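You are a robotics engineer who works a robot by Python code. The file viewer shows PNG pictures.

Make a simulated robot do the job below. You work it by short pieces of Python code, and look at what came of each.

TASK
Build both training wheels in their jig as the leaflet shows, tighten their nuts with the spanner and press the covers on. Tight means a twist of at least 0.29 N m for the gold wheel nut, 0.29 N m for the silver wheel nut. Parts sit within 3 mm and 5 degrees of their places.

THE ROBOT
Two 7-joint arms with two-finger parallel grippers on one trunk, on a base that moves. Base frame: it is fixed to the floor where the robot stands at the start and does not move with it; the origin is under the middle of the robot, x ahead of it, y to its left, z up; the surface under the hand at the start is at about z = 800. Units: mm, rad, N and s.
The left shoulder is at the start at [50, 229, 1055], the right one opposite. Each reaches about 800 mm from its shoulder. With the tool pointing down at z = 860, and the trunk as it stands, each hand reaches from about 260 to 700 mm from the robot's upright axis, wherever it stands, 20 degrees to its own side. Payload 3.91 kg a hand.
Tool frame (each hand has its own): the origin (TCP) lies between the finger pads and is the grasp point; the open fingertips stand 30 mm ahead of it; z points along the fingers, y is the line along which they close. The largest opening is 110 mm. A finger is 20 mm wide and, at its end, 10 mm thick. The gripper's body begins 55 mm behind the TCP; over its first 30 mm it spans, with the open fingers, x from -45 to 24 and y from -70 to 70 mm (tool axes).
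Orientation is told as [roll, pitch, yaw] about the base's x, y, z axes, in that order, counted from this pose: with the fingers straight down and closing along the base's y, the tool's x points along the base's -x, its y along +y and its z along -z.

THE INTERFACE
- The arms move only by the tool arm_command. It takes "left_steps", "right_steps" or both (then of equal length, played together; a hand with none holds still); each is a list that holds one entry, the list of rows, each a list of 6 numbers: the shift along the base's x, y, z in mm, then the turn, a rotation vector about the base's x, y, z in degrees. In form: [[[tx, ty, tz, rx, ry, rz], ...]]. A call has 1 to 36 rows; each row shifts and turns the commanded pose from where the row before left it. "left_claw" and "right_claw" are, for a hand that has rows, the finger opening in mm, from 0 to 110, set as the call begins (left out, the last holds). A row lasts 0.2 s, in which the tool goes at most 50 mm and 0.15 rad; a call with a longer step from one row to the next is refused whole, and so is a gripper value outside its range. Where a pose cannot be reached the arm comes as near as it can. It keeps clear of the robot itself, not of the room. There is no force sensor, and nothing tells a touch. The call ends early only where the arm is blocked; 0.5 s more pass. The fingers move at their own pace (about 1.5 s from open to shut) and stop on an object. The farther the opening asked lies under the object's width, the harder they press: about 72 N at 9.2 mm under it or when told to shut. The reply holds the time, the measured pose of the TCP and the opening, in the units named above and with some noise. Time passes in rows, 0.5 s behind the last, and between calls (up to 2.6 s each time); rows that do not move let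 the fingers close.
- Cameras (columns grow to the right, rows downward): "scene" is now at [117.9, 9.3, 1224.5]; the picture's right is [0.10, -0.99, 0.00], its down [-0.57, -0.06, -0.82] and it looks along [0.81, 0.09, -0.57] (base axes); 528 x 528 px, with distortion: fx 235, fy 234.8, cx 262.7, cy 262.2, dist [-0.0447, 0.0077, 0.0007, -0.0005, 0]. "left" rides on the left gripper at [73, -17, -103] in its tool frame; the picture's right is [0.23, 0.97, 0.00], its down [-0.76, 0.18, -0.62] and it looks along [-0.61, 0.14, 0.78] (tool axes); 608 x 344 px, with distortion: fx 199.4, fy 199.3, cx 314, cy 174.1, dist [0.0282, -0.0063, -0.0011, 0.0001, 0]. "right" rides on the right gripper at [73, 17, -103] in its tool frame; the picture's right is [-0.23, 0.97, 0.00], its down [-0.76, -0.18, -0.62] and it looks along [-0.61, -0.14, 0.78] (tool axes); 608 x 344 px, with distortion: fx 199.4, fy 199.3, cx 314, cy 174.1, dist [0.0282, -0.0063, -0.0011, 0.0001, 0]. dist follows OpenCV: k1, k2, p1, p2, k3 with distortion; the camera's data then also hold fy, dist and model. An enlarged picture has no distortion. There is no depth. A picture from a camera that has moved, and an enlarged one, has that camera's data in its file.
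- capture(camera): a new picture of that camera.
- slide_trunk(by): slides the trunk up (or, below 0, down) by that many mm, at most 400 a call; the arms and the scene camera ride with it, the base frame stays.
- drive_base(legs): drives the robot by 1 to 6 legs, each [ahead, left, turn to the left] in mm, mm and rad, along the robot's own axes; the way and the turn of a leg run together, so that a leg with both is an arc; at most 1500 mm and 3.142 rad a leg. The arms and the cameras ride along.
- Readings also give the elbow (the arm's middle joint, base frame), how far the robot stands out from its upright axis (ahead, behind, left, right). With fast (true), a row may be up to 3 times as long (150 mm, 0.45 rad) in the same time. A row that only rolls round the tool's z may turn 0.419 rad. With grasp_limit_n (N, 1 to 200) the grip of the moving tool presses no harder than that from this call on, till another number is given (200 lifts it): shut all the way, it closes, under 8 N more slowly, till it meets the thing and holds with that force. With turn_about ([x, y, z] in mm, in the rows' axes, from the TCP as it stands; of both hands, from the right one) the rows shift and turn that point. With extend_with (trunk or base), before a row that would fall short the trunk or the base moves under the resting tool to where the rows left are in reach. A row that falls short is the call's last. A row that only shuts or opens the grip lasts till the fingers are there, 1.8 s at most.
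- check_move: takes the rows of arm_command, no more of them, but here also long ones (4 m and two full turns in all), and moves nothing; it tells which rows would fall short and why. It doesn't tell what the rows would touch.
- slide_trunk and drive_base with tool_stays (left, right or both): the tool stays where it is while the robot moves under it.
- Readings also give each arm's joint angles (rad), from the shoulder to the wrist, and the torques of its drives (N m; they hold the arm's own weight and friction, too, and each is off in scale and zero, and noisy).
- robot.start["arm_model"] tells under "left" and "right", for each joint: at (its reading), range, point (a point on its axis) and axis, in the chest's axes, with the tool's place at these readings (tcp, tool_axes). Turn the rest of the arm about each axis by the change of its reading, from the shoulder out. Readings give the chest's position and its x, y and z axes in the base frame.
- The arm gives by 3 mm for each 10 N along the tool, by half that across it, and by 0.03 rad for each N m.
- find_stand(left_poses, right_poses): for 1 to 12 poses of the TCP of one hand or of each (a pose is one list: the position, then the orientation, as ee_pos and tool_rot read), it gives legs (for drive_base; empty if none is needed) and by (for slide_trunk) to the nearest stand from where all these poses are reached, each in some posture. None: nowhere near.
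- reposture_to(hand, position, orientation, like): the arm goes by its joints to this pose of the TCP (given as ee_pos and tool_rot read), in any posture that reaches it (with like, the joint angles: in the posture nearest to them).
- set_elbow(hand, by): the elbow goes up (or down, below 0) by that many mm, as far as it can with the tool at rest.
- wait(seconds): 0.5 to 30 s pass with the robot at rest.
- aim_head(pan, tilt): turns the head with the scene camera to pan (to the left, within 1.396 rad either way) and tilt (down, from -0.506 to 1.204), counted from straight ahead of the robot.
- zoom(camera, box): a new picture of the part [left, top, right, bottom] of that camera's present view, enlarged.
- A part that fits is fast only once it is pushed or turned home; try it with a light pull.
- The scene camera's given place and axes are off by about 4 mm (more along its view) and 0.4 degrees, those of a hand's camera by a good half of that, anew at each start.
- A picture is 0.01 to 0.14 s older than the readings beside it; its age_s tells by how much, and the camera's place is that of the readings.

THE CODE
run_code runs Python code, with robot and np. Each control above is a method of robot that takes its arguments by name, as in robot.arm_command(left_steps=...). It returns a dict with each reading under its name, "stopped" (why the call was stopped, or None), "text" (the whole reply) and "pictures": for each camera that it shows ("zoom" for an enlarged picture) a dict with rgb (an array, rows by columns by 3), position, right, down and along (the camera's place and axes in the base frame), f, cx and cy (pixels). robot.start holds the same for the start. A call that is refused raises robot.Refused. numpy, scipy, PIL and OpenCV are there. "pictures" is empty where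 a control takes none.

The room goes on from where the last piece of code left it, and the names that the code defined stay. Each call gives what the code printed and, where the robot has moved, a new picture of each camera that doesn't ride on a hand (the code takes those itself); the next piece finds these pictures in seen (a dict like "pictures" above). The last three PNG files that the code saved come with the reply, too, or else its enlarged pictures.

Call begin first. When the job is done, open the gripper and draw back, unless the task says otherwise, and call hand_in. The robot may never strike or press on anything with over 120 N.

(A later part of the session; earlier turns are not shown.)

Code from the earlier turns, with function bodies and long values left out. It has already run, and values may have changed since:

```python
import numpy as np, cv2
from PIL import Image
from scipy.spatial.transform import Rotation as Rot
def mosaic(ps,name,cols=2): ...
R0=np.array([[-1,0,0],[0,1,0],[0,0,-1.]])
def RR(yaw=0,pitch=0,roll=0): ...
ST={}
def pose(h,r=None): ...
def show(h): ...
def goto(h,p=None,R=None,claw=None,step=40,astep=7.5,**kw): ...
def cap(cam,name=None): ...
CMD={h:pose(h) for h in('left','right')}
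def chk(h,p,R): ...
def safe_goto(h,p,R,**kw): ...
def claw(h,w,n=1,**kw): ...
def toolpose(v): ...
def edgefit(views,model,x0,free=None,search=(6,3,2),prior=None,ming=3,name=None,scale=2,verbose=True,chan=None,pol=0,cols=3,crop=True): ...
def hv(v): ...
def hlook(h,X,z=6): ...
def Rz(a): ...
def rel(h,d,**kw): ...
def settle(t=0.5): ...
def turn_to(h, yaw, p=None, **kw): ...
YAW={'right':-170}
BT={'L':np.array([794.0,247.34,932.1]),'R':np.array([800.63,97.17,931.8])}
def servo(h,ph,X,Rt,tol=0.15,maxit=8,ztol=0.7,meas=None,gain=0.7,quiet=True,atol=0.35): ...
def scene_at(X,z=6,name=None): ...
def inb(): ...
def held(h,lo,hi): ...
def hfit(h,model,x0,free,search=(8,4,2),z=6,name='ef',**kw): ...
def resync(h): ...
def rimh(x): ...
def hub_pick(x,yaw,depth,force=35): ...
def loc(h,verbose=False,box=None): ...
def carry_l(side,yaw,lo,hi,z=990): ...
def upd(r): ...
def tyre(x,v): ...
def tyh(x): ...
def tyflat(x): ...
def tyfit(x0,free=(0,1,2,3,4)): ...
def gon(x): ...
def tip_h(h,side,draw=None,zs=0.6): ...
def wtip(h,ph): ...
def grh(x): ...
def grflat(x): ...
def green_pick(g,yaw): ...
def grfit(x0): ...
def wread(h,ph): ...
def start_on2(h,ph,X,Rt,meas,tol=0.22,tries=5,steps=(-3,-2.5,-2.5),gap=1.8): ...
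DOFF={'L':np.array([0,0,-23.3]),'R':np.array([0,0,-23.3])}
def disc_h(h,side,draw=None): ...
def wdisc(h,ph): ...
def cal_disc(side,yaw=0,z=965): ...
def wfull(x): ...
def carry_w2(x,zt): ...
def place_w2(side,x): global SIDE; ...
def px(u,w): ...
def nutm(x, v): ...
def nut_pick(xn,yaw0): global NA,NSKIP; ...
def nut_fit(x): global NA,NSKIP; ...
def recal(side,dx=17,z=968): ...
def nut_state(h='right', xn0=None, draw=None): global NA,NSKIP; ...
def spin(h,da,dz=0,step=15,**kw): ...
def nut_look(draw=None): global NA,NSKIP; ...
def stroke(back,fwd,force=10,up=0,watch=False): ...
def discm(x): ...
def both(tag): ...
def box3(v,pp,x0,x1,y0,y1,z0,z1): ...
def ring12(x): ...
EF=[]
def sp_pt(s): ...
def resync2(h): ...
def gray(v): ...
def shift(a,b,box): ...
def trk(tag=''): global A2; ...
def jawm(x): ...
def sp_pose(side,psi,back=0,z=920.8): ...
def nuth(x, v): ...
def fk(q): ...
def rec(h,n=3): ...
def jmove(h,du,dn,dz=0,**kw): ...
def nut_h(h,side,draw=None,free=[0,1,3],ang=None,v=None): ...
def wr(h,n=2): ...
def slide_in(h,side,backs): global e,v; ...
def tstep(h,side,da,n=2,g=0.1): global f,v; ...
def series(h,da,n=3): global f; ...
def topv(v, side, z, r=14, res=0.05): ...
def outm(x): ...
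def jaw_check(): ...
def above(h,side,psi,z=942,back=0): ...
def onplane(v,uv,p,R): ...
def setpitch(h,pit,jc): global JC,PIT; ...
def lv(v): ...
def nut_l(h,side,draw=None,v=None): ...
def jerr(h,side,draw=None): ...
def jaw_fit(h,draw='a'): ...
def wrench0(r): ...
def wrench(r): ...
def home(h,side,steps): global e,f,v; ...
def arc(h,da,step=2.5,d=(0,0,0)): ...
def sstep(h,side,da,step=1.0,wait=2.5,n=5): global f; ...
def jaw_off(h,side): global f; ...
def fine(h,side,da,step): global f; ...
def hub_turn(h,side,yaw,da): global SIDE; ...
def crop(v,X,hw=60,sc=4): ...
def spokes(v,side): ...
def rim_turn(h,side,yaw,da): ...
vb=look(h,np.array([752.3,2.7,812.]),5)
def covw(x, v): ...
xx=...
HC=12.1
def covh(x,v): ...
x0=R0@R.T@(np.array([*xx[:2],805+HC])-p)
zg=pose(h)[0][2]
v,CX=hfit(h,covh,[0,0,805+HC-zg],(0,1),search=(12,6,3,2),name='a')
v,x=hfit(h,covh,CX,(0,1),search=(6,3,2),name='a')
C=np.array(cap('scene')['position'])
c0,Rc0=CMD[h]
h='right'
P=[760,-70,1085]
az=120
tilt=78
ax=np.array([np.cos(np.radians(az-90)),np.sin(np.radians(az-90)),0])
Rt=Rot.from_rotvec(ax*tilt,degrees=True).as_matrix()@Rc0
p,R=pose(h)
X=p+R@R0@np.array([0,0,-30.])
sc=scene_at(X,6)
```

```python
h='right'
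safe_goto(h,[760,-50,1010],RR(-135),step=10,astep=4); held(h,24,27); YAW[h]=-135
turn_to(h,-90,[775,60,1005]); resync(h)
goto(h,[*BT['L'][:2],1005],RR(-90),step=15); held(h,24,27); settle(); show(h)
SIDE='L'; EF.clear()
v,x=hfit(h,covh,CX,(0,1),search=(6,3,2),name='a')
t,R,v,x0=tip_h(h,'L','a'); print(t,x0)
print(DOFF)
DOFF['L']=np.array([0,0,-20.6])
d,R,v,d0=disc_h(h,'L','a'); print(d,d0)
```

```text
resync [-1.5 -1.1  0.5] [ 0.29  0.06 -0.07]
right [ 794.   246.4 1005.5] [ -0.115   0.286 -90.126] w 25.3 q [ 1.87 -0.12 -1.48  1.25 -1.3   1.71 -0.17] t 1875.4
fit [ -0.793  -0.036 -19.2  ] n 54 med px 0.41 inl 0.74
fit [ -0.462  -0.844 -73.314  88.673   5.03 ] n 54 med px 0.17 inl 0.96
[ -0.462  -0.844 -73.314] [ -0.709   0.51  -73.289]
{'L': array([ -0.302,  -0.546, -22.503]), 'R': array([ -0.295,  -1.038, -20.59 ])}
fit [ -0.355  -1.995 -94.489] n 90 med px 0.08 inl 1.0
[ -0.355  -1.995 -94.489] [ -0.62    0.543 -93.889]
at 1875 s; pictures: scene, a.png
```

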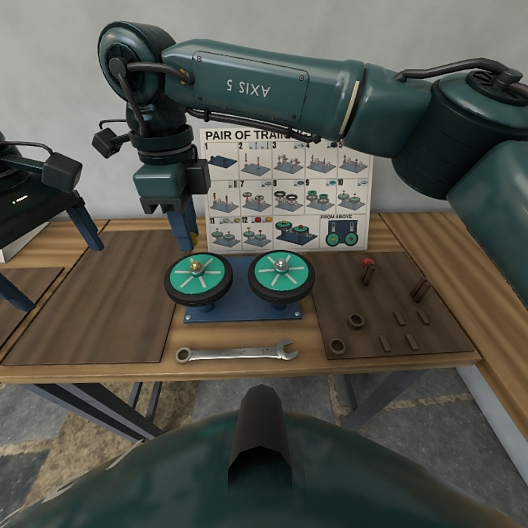

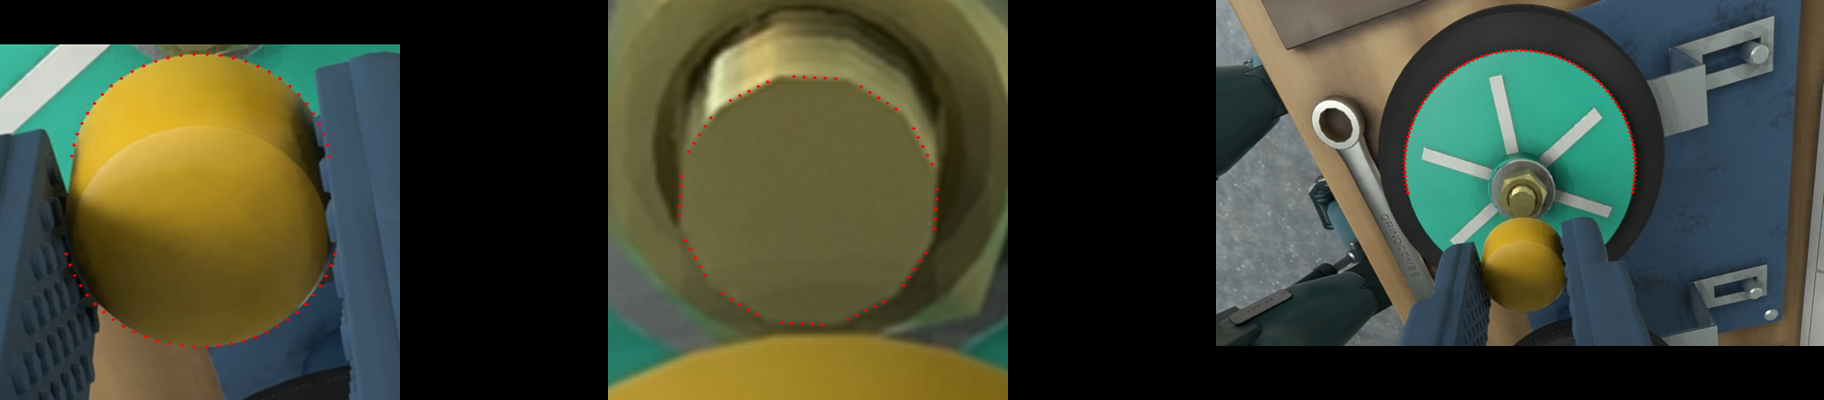

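```python
h='right'
DOFF['L']=R@R0@(d-t); print(DOFF['L'])
ph=np.array([-0.6,-0.08,-31.5]); Rt=RR(-90)
X=np.array([*BT['L'][:2],928.0])
goto(h,[*CMD[h][0][:2],975],step=8)
servo(h,ph,X+[0,0,7],Rt,tol=0.4,ztol=1.0,meas=wdisc)
servo(h,ph,X+[0,0,1.8],Rt,tol=0.2,ztol=0.8,maxit=10,meas=wdisc)
EF.clear(); v,x=hfit(h,covh,CX,(0,1),search=(6,3,2),name='a',z=4)
Image.fromarray(v['rgb']).resize((1216,688),Image.BICUBIC).save('b.png')
sc=scene_at(BT['L'],6,'c')
```

```text
[ -1.186  -0.014 -21.173]
  it 2 err [ 0.184  0.188 -0.916] ang [-0.18 -0.08  0.15] [-1.  -0.2  0.5]
  it 9 err [-0.267  0.104  0.093] ang [-0.15 -0.07  0.07] [-1.4 -0.3  0.1]
fit [ -0.855  -0.04  -19.2  ] n 57 med px 0.33 inl 0.74
at 1881 s; pictures: scene, a.png, b.png, c.png
```

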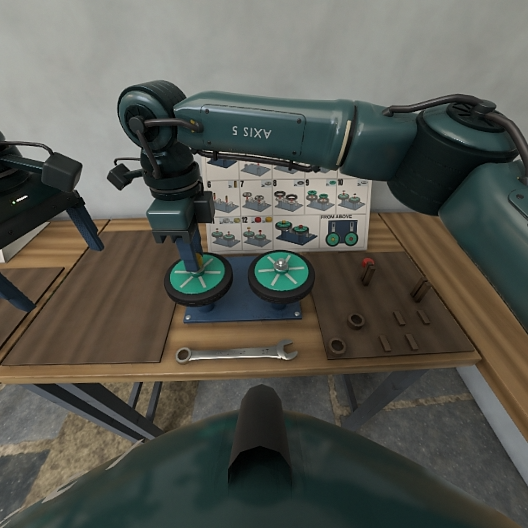

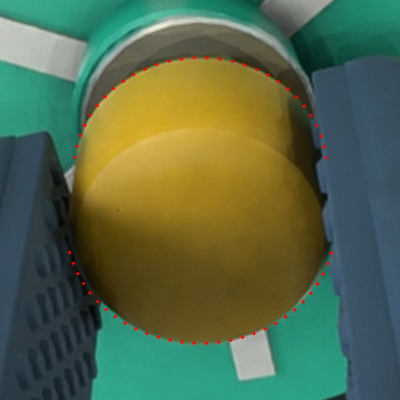

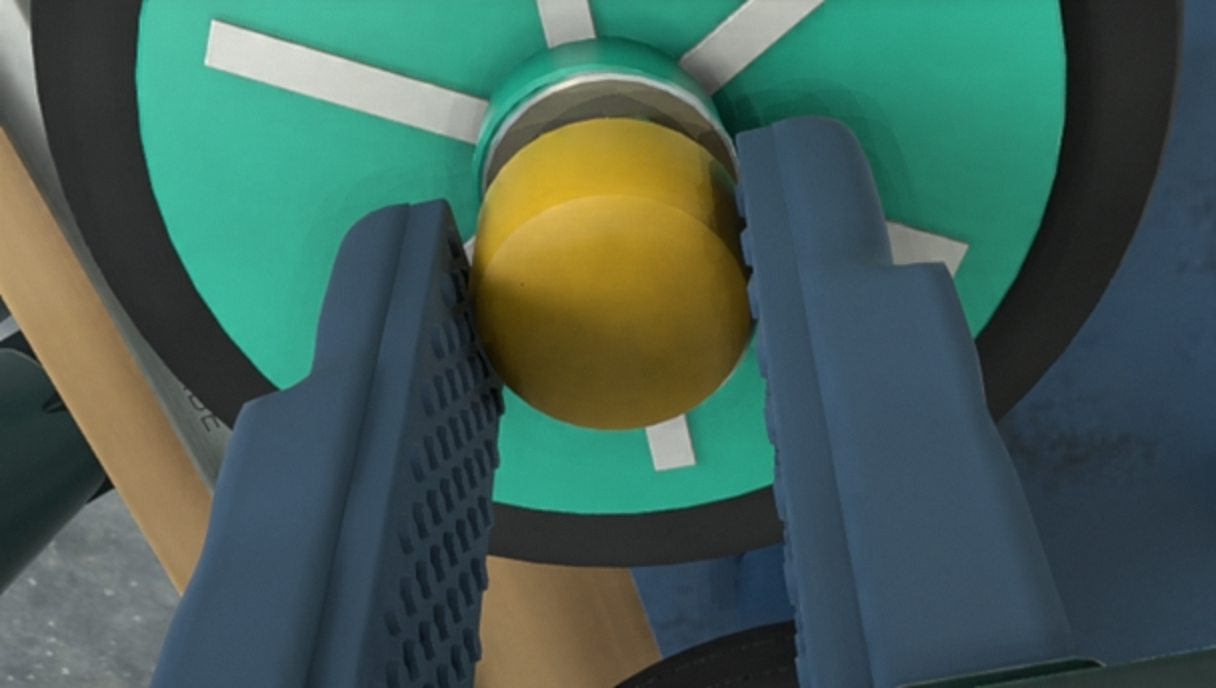

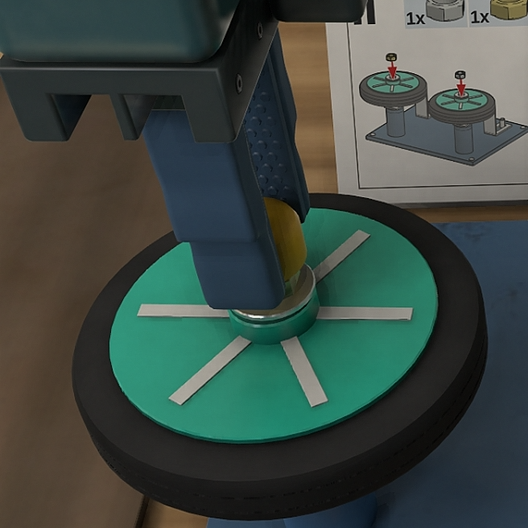

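```python
h='right'
claw(h,0,grasp_limit_n=40)
def press(h,ph,X,dzs,maxlag,b=None):
    cur,R,v=wdisc(h,ph)
    if b is None: b=cur[2]-CMD[h][0][2]
    for dz in dzs:
        rel(h,[0,0,dz],step=2); cur,R,v=wdisc(h,ph); l=cur[2]-CMD[h][0][2]-b
        vv,x=hfit(h,covh,CX,(0,1),search=(8,4,2),name=None,verbose=False)
        print('xy',(cur-X)[:2].round(2),'bottom z',round(cur[2],1),'ee',pose(h)[0][2],'lag',round(l,1),'in hand',x[:2].round(2),'tau',np.round(ST[h+'_joint torques'],1)[:4],ST[h+'_gripper_width'])
        if l>maxlag: break
    return b
b=press(h,ph,X,[-2,-2,-2,-2,-2,-2,-2],3.5)
sc=scene_at(BT['L'],6,'c')
```

```text
xy [0.56 0.59] bottom z 928.0 ee 959.6 lag 0.6 in hand [-0.79  0.02] tau [14.4  2.8  6.4 -0.6] 24.6
xy [0.63 0.58] bottom z 926.2 ee 959.1 lag 0.7 in hand [-0.79  0.01] tau [14.3  2.6  6.2 -0.3] 24.6
xy [0.47 0.53] bottom z 923.7 ee 955.7 lag 0.2 in hand [-0.79  0.01] tau [14.2  2.9  6.6 -0.4] 24.6
xy [0.23 0.59] bottom z 921.8 ee 953.6 lag 0.4 in hand [-0.89 -0.03] tau [14.6  2.9  6.4 -0.5] 24.6
xy [0.24 0.53] bottom z 920.0 ee 952.3 lag 0.5 in hand [-0.86  0.02] tau [13.9  2.8  6.1 -0.2] 24.6
xy [0.2  0.51] bottom z 919.6 ee 952.4 lag 2.2 in hand [-0.8 -0. ] tau [13.2  2.   4.9 -0.3] 24.6
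xy [0.16 0.4 ] bottom z 919.8 ee 952.4 lag 4.4 in hand [-0.89  0.07] tau [11.5  2.2  3.9  0.2] 24.6
at 1885 s; pictures: scene, c.png
```

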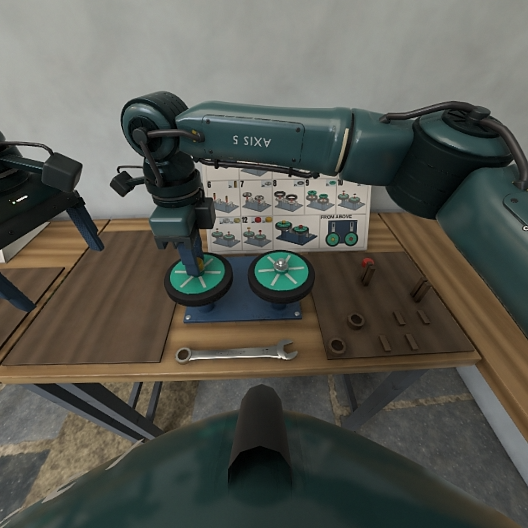

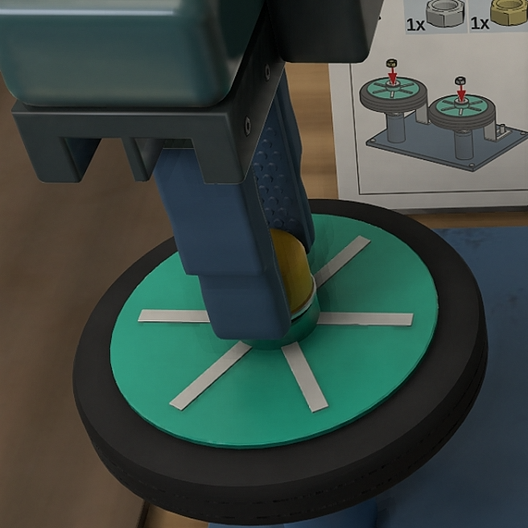

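```python
h='right'
b=press(h,ph,X,[-2.5,-2.5,-2.5,-2.5],13.5,b)
settle(1); print(pose(h)[0],np.round(ST[h+'_joint torques'],1))
sc=scene_at(BT['L'],6,'c')
v=hlook(h,[-5,0,-28],5); Image.fromarray(v['rgb']).resize((1216,688),Image.BICUBIC).save('b.png')
```

```text
xy [0.16 0.41] bottom z 919.8 ee 952.3 lag 6.9 in hand [-0.89  0.07] tau [ 9.1  1.4  1.8 -0.6] 24.6
xy [0.14 0.41] bottom z 919.8 ee 952.3 lag 9.3 in hand [-0.89  0.07] tau [7.4 1.2 1.1 0.5] 24.6
xy [0.13 0.42] bottom z 919.8 ee 952.3 lag 11.8 in hand [-0.88  0.08] tau [ 5.8  1.2 -0.4  0.9] 24.6
xy [0.15 0.55] bottom z 918.9 ee 951.0 lag 13.5 in hand [-0.39 -0.08] tau [ 5.   0.6 -1.5  1. ] 25.0
[793.8 248.5 949.1] [ 5.9  0.5 -1.   0.8  0.  -0.1 -0. ]
at 1889 s; pictures: scene, c.png, b.png
```

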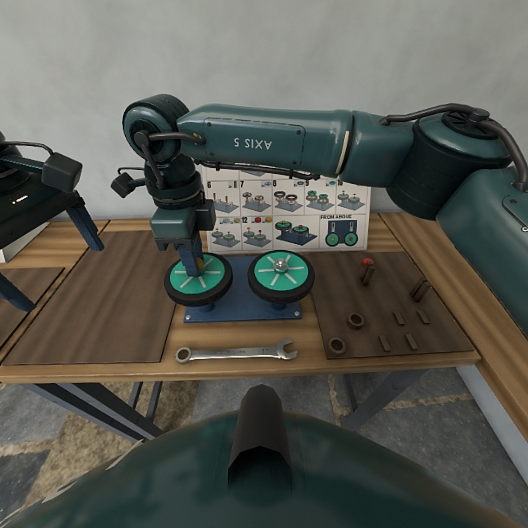

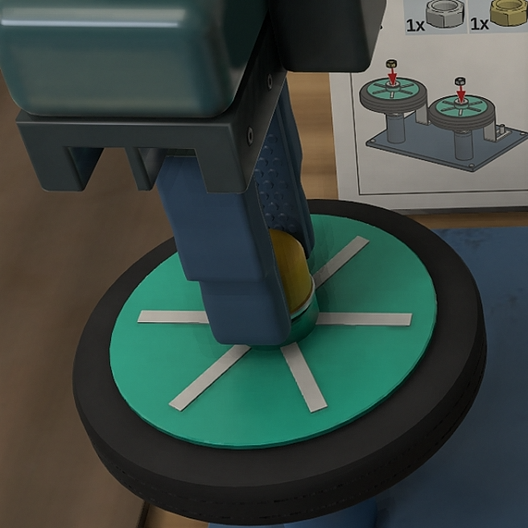

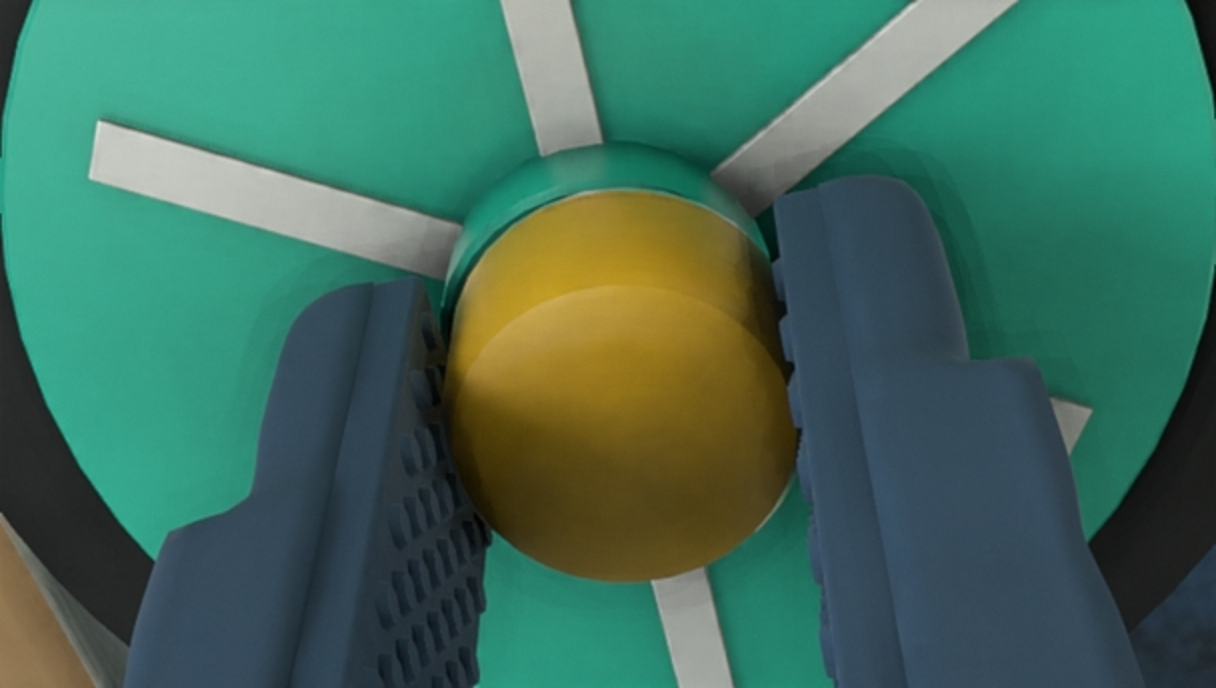

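```python
h='right'
off=952.3-(919.8-b)   # reading minus command when unloaded
lag=pose(h)[0][2]-CMD[h][0][2]-off; print(off,lag)
rel(h,[0,0,lag-0.5],step=3); settle(); print(pose(h)[0],np.round(ST[h+'_joint torques'],1))
claw(h,36); settle(); rel(h,[0,0,952.5-pose(h)[0][2]],step=3); settle(); print(pose(h)[0],np.round(ST[h+'_joint torques'],1))
sc0=scene_at(BT['L'],6)
def cov_state(h):
    d,R,v,d0=disc_h(h,SIDE); p,R=toolpose(v); ax=d-R0@R.T@DOFF[SIDE]
    def m(x,v): return covw([ax[0],ax[1],x[0],13.05,HC],v)
    v=hlook(h,[ax[0],ax[1],ax[2]-5],5); x=edgefit([hv(v)],m,[ax[2]+0.5],search=(25,12,6,3,2),verbose=False)
    return round(float(932+x[0]-ax[2]),1),v
print('cover top',cov_state(h)[0])
claw(h,0,grasp_limit_n=5); settle(1.0); print(ST[h+'_gripper_width'])
for dz in (1.5,1.5,1.5,1.5):
    rel(h,[0,0,dz],step=2); c,v=cov_state(h); print(pose(h)[0][2],round(CMD[h][0][2]+off,1),'cover top',c,np.round(ST[h+'_joint torques'],1)[:4],ST[h+'_gripper_width'])
sc=scene_at(BT['L'],6); mosaic([sc0,sc],'c',2)
Image.fromarray(v['rgb']).resize((1216,688),Image.BICUBIC).save('b.png')
```

```text
1.0051026991752678 11.141447992133635
[792.7 246.5 949.4] [13.6  1.8  5.2 -0.8 -0.1 -0.  -0. ]
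[794.8 248.4 951.7] [14.4  1.9  6.4 -0.6 -0.  -0.  -0.1]
cover top 932.6
25.0
951.9 953.1 cover top 933.2 [15.3  2.4  6.8 -1.4] 25.0
954.3 954.6 cover top 933.0 [15.3  2.6  7.  -1.1] 25.0
956.2 956.1 cover top 937.8 [15.3  1.8  6.5 -0.5] 25.0
957.5 957.6 cover top 937.9 [15.3  1.9  6.6 -1.2] 25.0
at 1897 s; pictures: scene, c.png, b.png
```

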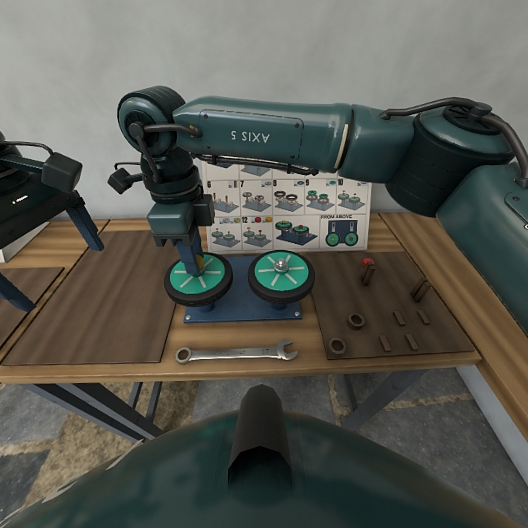

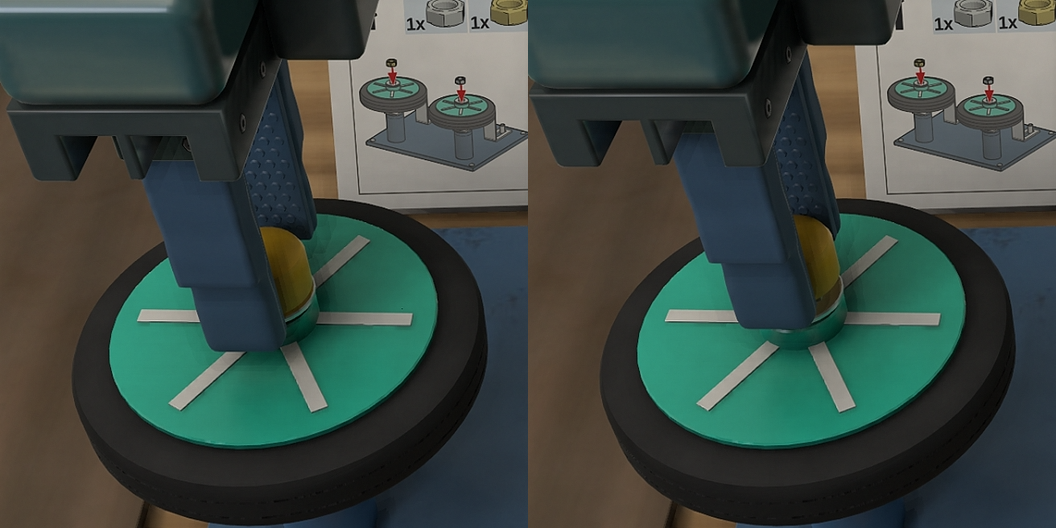

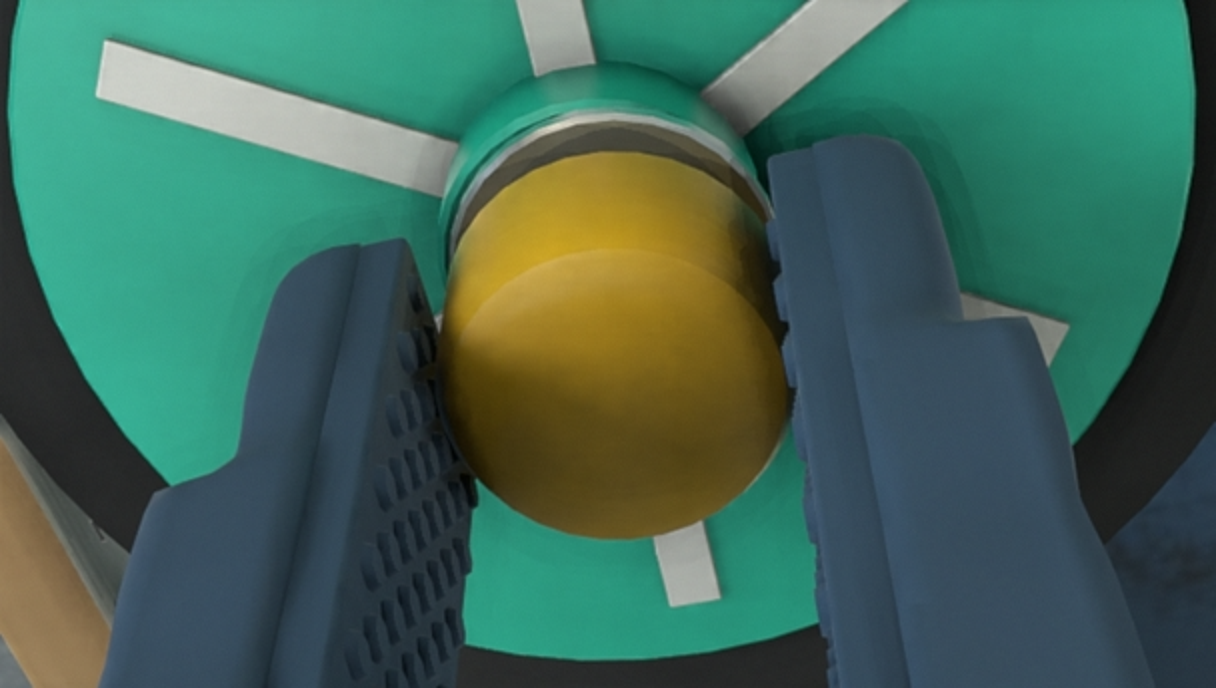

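```python
h='right'
claw(h,0,grasp_limit_n=15)
EF.clear(); v,x=hfit(h,covh,[-0.5,0,-18.9],(0,1),search=(10,6,3,2),name='a')
ph=np.array([x[0],x[1],-18.9-HC])
servo(h,ph,[*BT['L'][:2],923.0],Rt,tol=0.15,ztol=1.0,maxit=8,meas=wdisc)
for dz in (-1.5,-1.5,-1.0):
    rel(h,[0,0,dz],step=2); cur,R,v=wdisc(h,ph); print(cur-[*BT['L'][:2],0],pose(h)[0][2]-CMD[h][0][2])
claw(h,36); settle(); rel(h,[0,0,30],step=6)
claw(h,0,grasp_limit_n=20); settle()
a=scene_at(BT['L']-[0,0,10],6); b_=scene_at(BT['R']-[0,0,10],6)
mosaic([crop(a,BT['L']-[0,0,12],70),crop(b_,BT['R']-[0,0,12],70)],'b',2)
c,v=cov_state(h); print(c); Image.fromarray(v['rgb']).resize((1216,688),Image.BICUBIC).save('c.png')
```

```text
fit [  0.137  -0.085 -18.9  ] n 58 med px 0.52 inl 0.76
  it 7 err [ 0.387 -0.486  0.612] ang [ 0.25 -0.09 -0.14] [-0.1 -0.3 -0.5]
[  0.429   0.382 921.305] -0.6202557985328667
[  0.149  -0.471 919.755] 0.8797442014671333
[  0.042  -0.077 919.667] 1.7797442014671105
931.6
at 1908 s; pictures: scene, a.png, b.png, c.png
```

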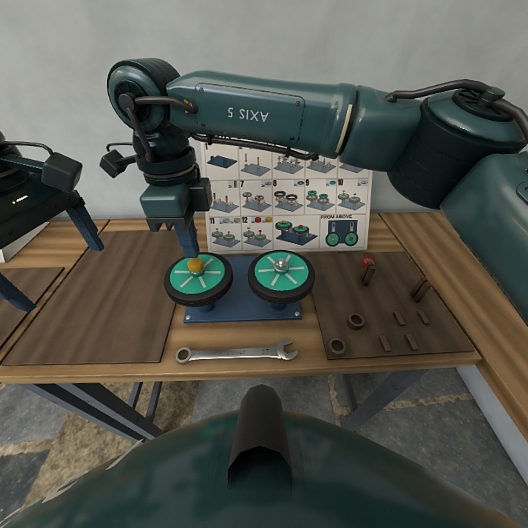

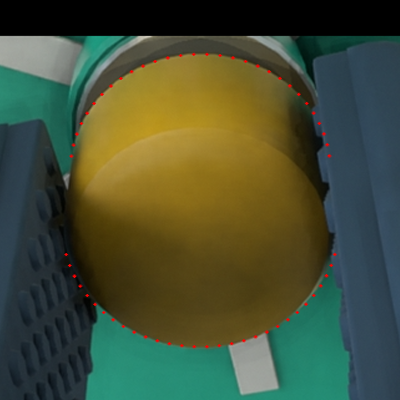

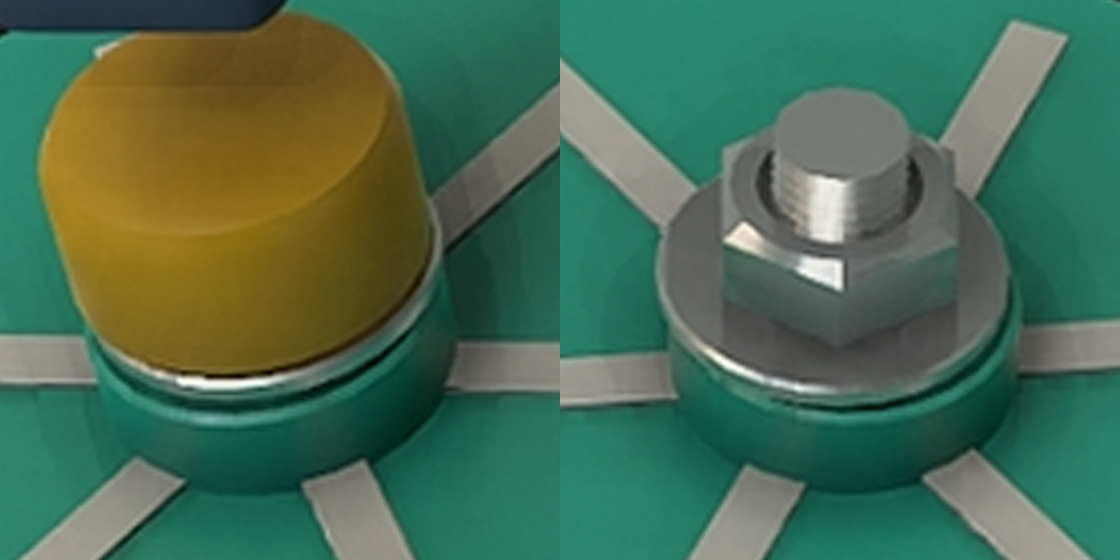

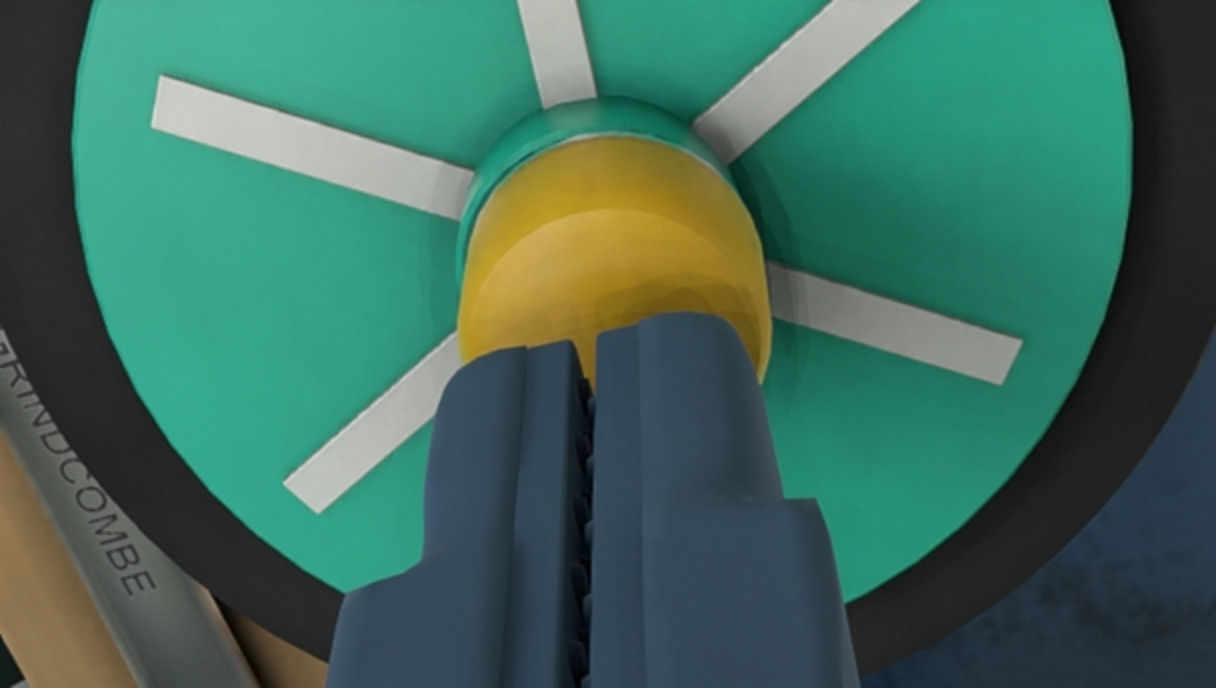

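```python
h='right'
def top_press(h,side,nmax,dz=-3.0):
    cur,R,v=wdisc(h,[0,0,-30.3]); e=np.array([*BT[side][:2],937.0])-cur; rel(h,e,step=5); settle()
    cur,R,v=wdisc(h,[0,0,-30.3]); print('tips',cur-[*BT[side][:2],0]); t1=rec(h,3)['tau'][0]; off=pose(h)[0][2]-CMD[h][0][2]
    lever=(pose(h)[0][0]-ST['chest position'][0]-50)/1000
    for k in range(16):
        rel(h,[0,0,dz],step=3); cur,R,v=wdisc(h,[0,0,-30.3]); F=(t1-ST[h+'_joint torques'][0])/lever; lag=pose(h)[0][2]-CMD[h][0][2]-off
        print('tips',(cur-[*BT[side][:2],0]).round(2),'ee',pose(h)[0][2],'lag',round(lag,1),'F',round(F))
        if F>nmax or lag>nmax/2.2: break
    return lag
lag=top_press(h,'L',48)
settle(1); print(pose(h)[0])
a=scene_at(BT['L']-[0,0,10],6)
rel(h,[0,0,lag+15],step=5); settle()
a2=scene_at(BT['L']-[0,0,10],6)
mosaic([crop(a,BT['L']-[0,0,12],70),crop(a2,BT['L']-[0,0,12],70)],'b',2)
```

```text
tips [ -0.235   0.795 936.565]
tips [ -0.42   0.47 934.79] ee 964.7 lag 0.7 F 0
tips [ -0.45  -0.09 933.81] ee 964.7 lag 3.7 F 6
tips [ -0.47  -0.12 933.73] ee 964.5 lag 6.5 F 14
tips [ -0.44  -0.08 933.65] ee 964.4 lag 9.4 F 19
tips [ -0.54  -0.1  933.61] ee 964.4 lag 12.4 F 28
tips [ -0.45  -0.16 933.44] ee 964.3 lag 15.3 F 31
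tips [ -0.54  -0.07 933.49] ee 964.3 lag 18.3 F 38
tips [ -0.52  -0.12 933.43] ee 964.2 lag 21.2 F 45
tips [ -0.5   -0.15 933.35] ee 964.2 lag 24.2 F 51
[792.2 247.1 964.2]
at 1918 s; pictures: scene, b.png
```

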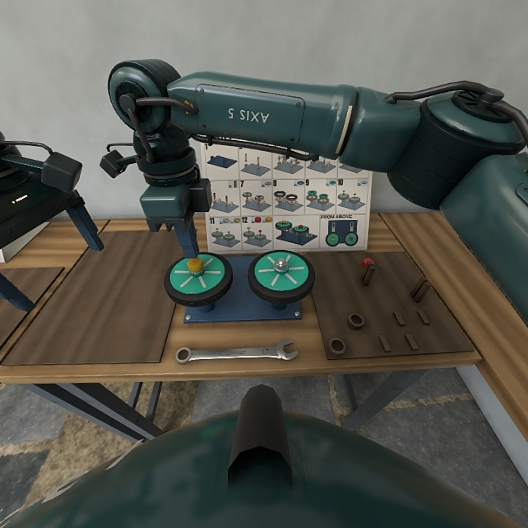

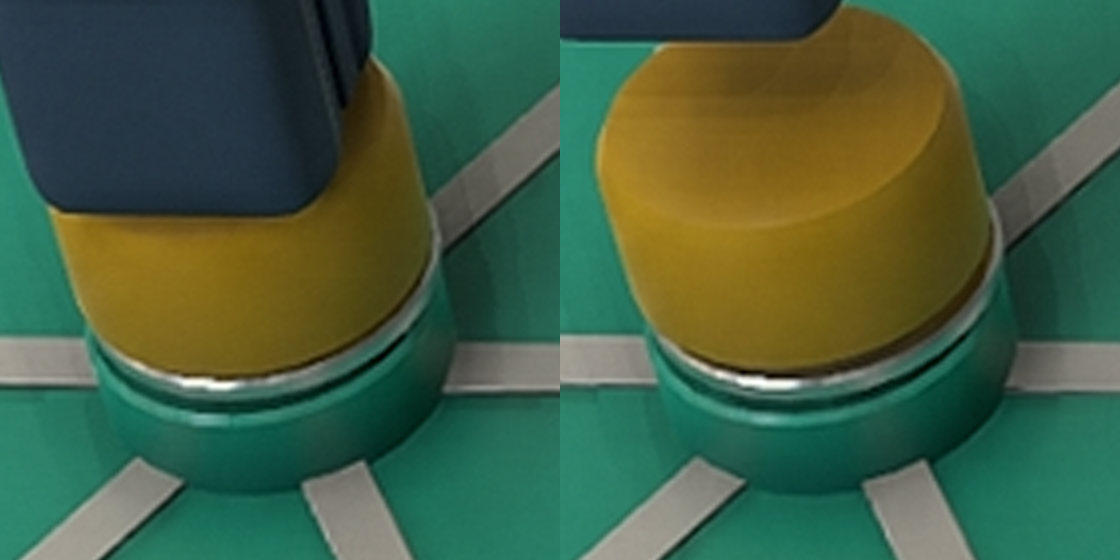

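```python
h='right'
claw(h,38); settle(); a0=scene_at(BT['L']-[0,0,10],6)
cur,R,v=wdisc(h,[0,0,-30.3]); rel(h,np.array([*BT['L'][:2],923.0])-cur,step=5); settle()
cur,R,v=wdisc(h,[0,0,-30.3]); print(cur-[*BT['L'][:2],0])
a1=scene_at(BT['L']-[0,0,10],6)
claw(h,0,grasp_limit_n=3); settle(2.0); print(ST[h+'_gripper_width'])
t1=rec(h,3)['tau'][0]; off=pose(h)[0][2]-CMD[h][0][2]; P0=hlook(h,[-5,0,-28],5); ims=[crop(a0,BT['L']-[0,0,12],50),crop(a1,BT['L']-[0,0,12],50)]
for dz in (1,1,1,1):
    rel(h,[0,0,dz],step=2); r=rec(h,2); print(pose(h)[0][2],'lag',round(pose(h)[0][2]-CMD[h][0][2]-off,1),'pull',round((r['tau'][0]-t1)/0.36,1),ST[h+'_gripper_width'])
    ims.append(crop(scene_at(BT['L']-[0,0,10],6),BT['L']-[0,0,12],50))
mosaic(ims,'a',3); P1=hlook(h,[-5,0,-28],5); mosaic([P0,P1],'b',2)
```

```text
[ -0.741   0.071 922.995]
25.9
954.5 lag 0.5 pull 5.7 25.9
955.2 lag 0.2 pull 4.5 25.9
956.2 lag 0.2 pull 5.1 25.9
958.1 lag 1.1 pull 5.1 25.9
at 1930 s; pictures: scene, a.png, b.png
```

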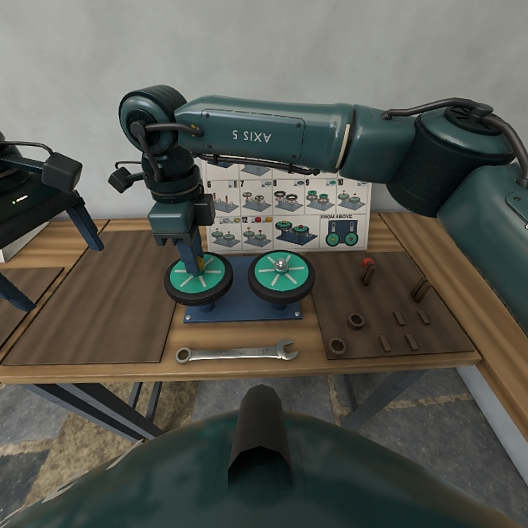

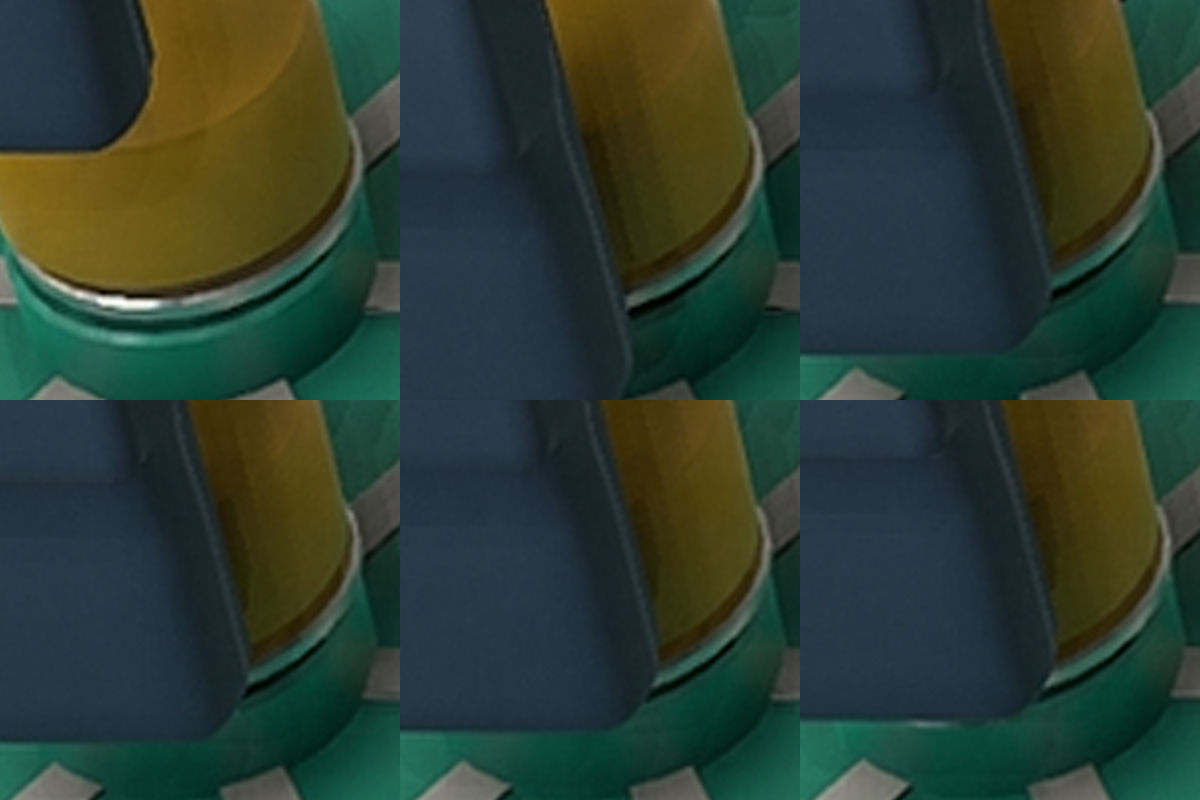

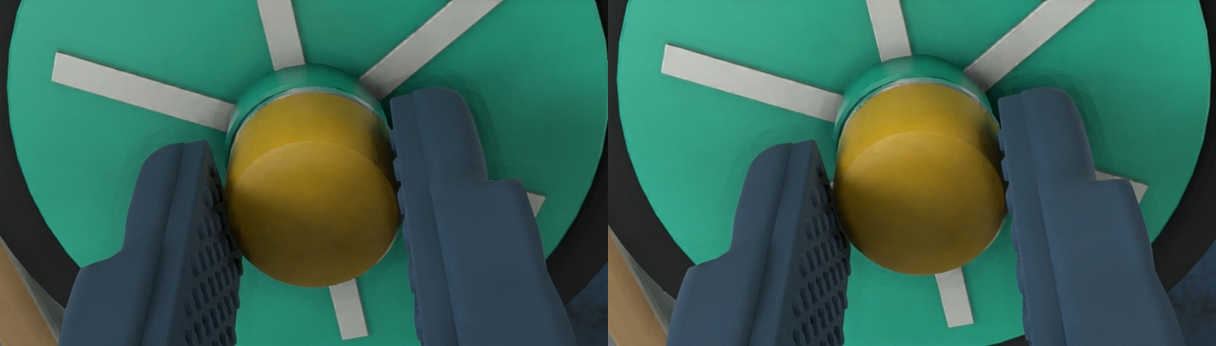

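```python
h='right'
claw(h,38,grasp_limit_n=20); settle(); rel(h,[0,0,-5],step=3); settle()
claw(h,0,grasp_limit_n=5); settle(1.5); print(ST[h+'_gripper_width'])
t1=rec(h,3)['tau'][0]; off=pose(h)[0][2]-CMD[h][0][2]; ims=[crop(scene_at(BT['L']-[0,0,10],6),BT['L']-[0,0,12],50)]
for dz in (1.5,1.5,1.5,1.5,1.5):
    rel(h,[0,0,dz],step=2); r=rec(h,2); print(pose(h)[0][2],'lag',round(pose(h)[0][2]-CMD[h][0][2]-off,1),'pull',round((r['tau'][0]-t1)/0.36,1),ST[h+'_gripper_width'])
    ims.append(crop(scene_at(BT['L']-[0,0,10],6),BT['L']-[0,0,12],50))
mosaic(ims,'a',3)
```

```text
25.2
954.0 lag -1.5 pull 3.3 25.2
955.6 lag -1.4 pull -1.1 25.2
957.3 lag -1.2 pull 0.5 25.2
959.4 lag -0.6 pull 0.2 25.2
961.3 lag -0.2 pull -0.1 25.2
at 1941 s; pictures: scene, a.png
```

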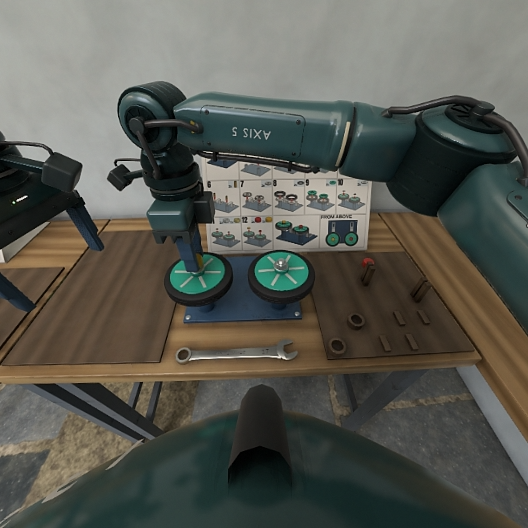

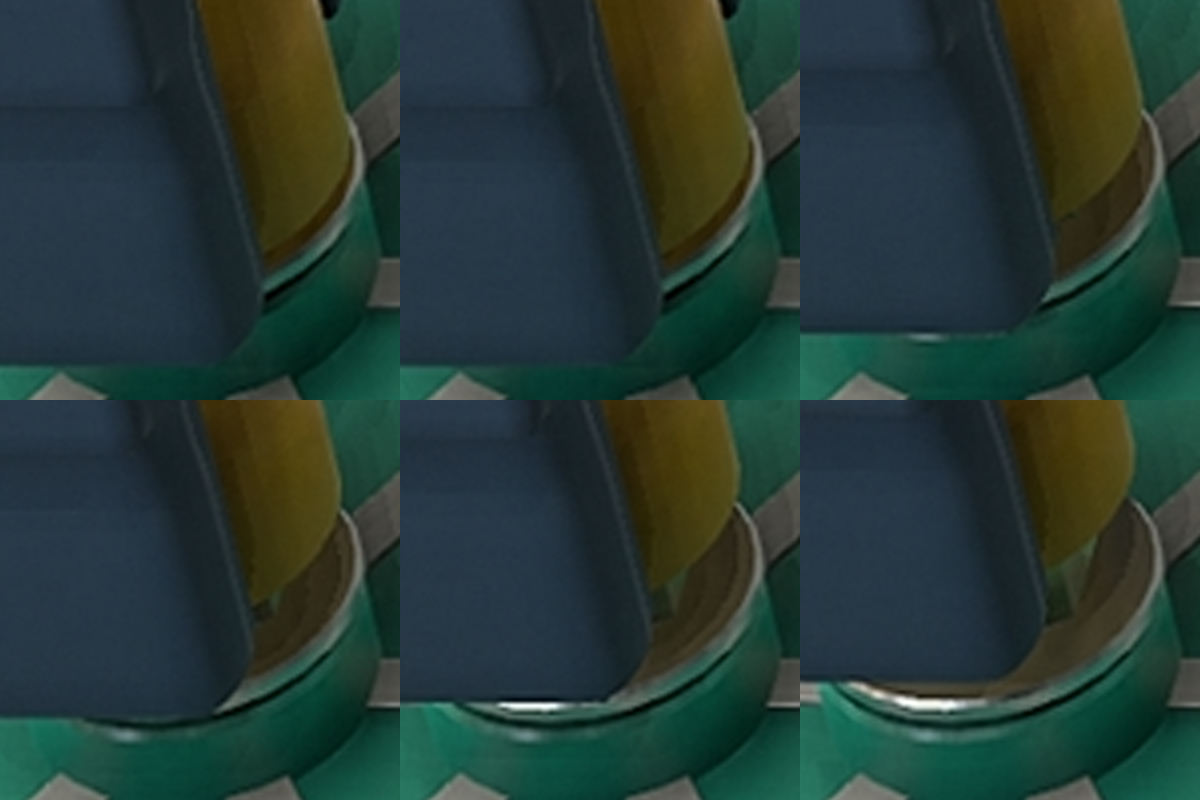

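```python
h='right'
claw(h,0,grasp_limit_n=15)
EF.clear(); v,x=hfit(h,covh,[0,0,-20.5],(0,1),search=(14,8,3,2),name='a')
zb=920.7-954.0-0.3
ph=np.array([x[0],x[1],zb]); 
servo(h,ph,[*BT['L'][:2],923.0],Rt,tol=0.25,ztol=1.0,maxit=5,meas=wdisc)
for dz in (-1.5,-1.5,-1.0):
    rel(h,[0,0,dz],step=2); cur,R,v=wdisc(h,ph); print(cur-[*BT['L'][:2],0],pose(h)[0][2]-CMD[h][0][2])
claw(h,36); settle(); rel(h,[0,0,30],step=6)
claw(h,0,grasp_limit_n=20); settle()
a=scene_at(BT['L']-[0,0,10],6)
lag=top_press(h,'L',42,-3.5); settle(1)
rel(h,[0,0,lag+18],step=4); settle()
a2=scene_at(BT['L']-[0,0,10],6)
mosaic([crop(q,BT['L']-[0,0,12],50) for q in (sc0,a,a2)],'b',3)
```

```text
fit [ -0.242  -0.13  -20.5  ] n 58 med px 0.33 inl 0.74
  it 1 err [-0.028  0.085 -0.45 ] ang [-0.21 -0.15 -0.1 ] [ 0.3 -0.5  0.8]
[ -0.034   0.047 921.779] 1.2526145984924142
[ -0.129   0.127 920.769] 1.6526145984923915
[ -0.178   0.199 919.649] 1.3526145984923232
tips [ -0.116   0.072 936.826]
tips [ -0.2    0.17 933.74] ee 965.3 lag 0.5 F 3
tips [ -0.52   0.12 933.95] ee 965.4 lag 4.1 F 10
tips [ -0.45   0.11 933.82] ee 965.2 lag 7.4 F 18
tips [ -0.53   0.12 933.76] ee 964.2 lag 9.9 F 24
tips [ -0.57   0.14 933.71] ee 964.1 lag 13.3 F 34
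tips [ -0.53   0.17 933.71] ee 964.0 lag 16.7 F 39
tips [ -0.49   0.13 933.58] ee 964.0 lag 20.2 F 47
at 1960 s; pictures: scene, a.png, b.png
```

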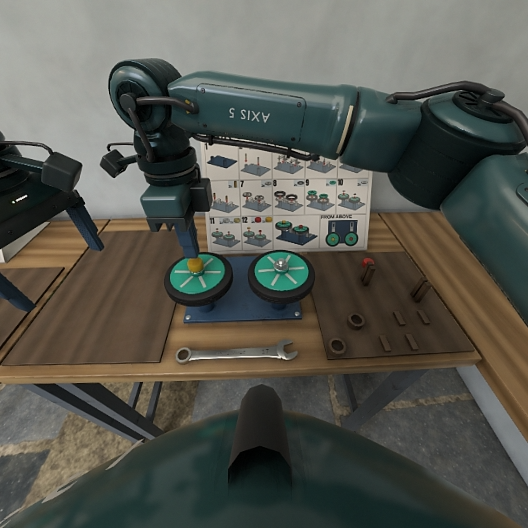

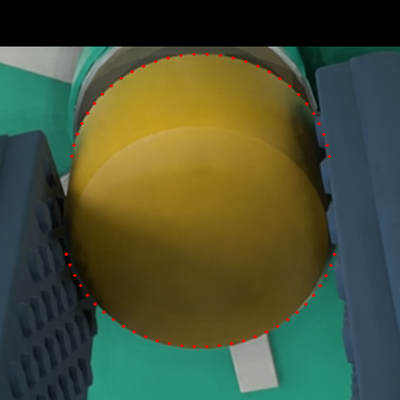

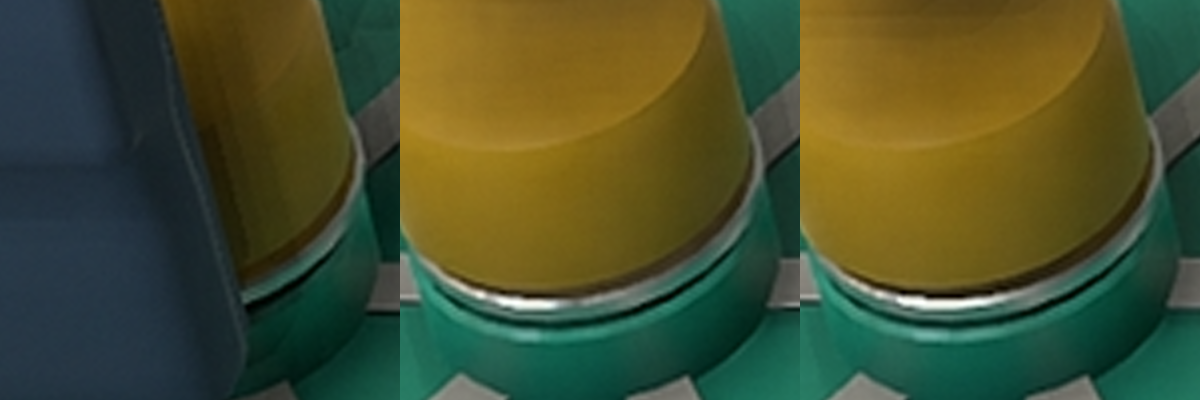

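```python
h='right'
def pull_test(h,side):
    claw(h,38,grasp_limit_n=20); settle()
    cur,R,v=wdisc(h,[0,0,-30.3]); rel(h,np.array([*BT[side][:2],923.0])-cur,step=5); settle()
    cur,R,v=wdisc(h,[0,0,-30.3]); e=np.array([*BT[side][:2],923.0])-cur
    if np.linalg.norm(e[:2])>0.5: rel(h,[e[0],e[1],0]); settle()
    ims=[crop(scene_at(BT[side]-[0,0,10],6),BT[side]-[0,0,12],50)]
    claw(h,0,grasp_limit_n=3); settle(2.5); print(ST[h+'_gripper_width'])
    t1=rec(h,3)['tau'][0]; z0=pose(h)[0][2]
    for dz in (1.5,1.5,1.5):
        rel(h,[0,0,dz],step=2); r=rec(h,2); print('hand up',round(pose(h)[0][2]-z0,1),'pull',round((r['tau'][0]-t1)/0.36,1),ST[h+'_gripper_width'])
        ims.append(crop(scene_at(BT[side]-[0,0,10],6),BT[side]-[0,0,12],50))
    mosaic(ims,'a',2)
    claw(h,38,grasp_limit_n=20); settle(); rel(h,[0,0,25],step=6)
pull_test(h,'L')
```

```text
25.3
hand up 0.4 pull 0.4 25.3
hand up 4.4 pull 0.1 25.3
hand up 4.8 pull 0.4 25.3
at 1975 s; pictures: scene, a.png
```

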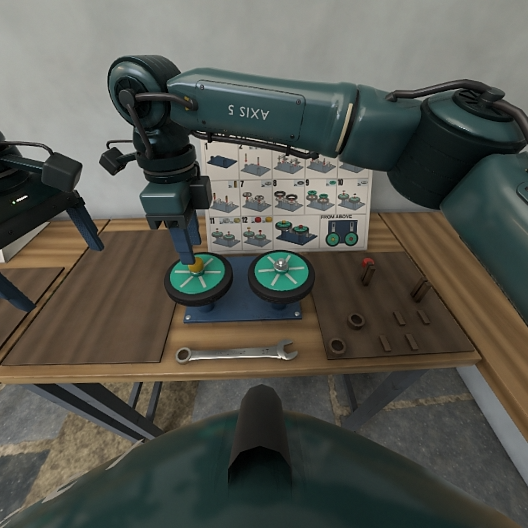

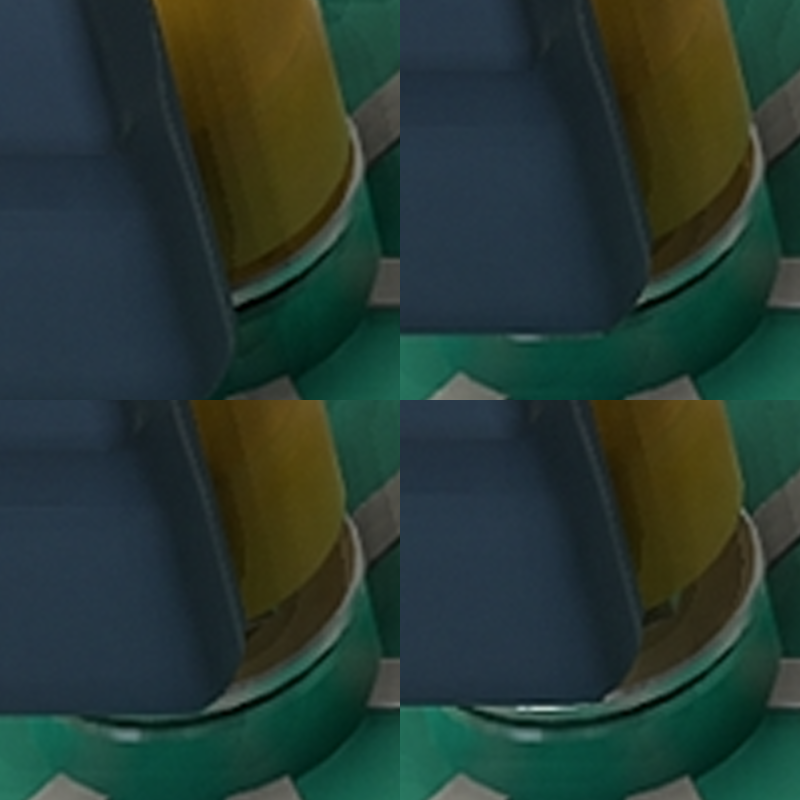

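```python
h='right'
def cover3d(h,side,name=None):
    # cover relative to the hub, from the hand camera and the head camera
    d,R,v,d0=disc_h(h,side); p,R=toolpose(v); ax=d-R0@R.T@DOFF[side]
    v=hlook(h,[ax[0],ax[1],ax[2]-5],6)
    def m(x,v): return covw([x[0],x[1],x[2],13.05,HC],v)
    x=edgefit([hv(v)],m,[ax[0],ax[1],ax[2]+1.0],free=[0,1],search=(14,8,3,2),verbose=False,chan=[1,0,-1],name=name)
    s=scene_at(BT[side]-[0,0,10],6)
    return R@R0@(x-ax),s,v
EF.clear()
d,sL,v=cover3d(h,'L','a'); print(d)
mosaic([crop(q,BT['L']-[0,0,12],50) for q in (a,a2,sL)],'b',3)
```

```text
[0.696 0.463 0.996]
at 1975 s; pictures: a.png, b.png
```

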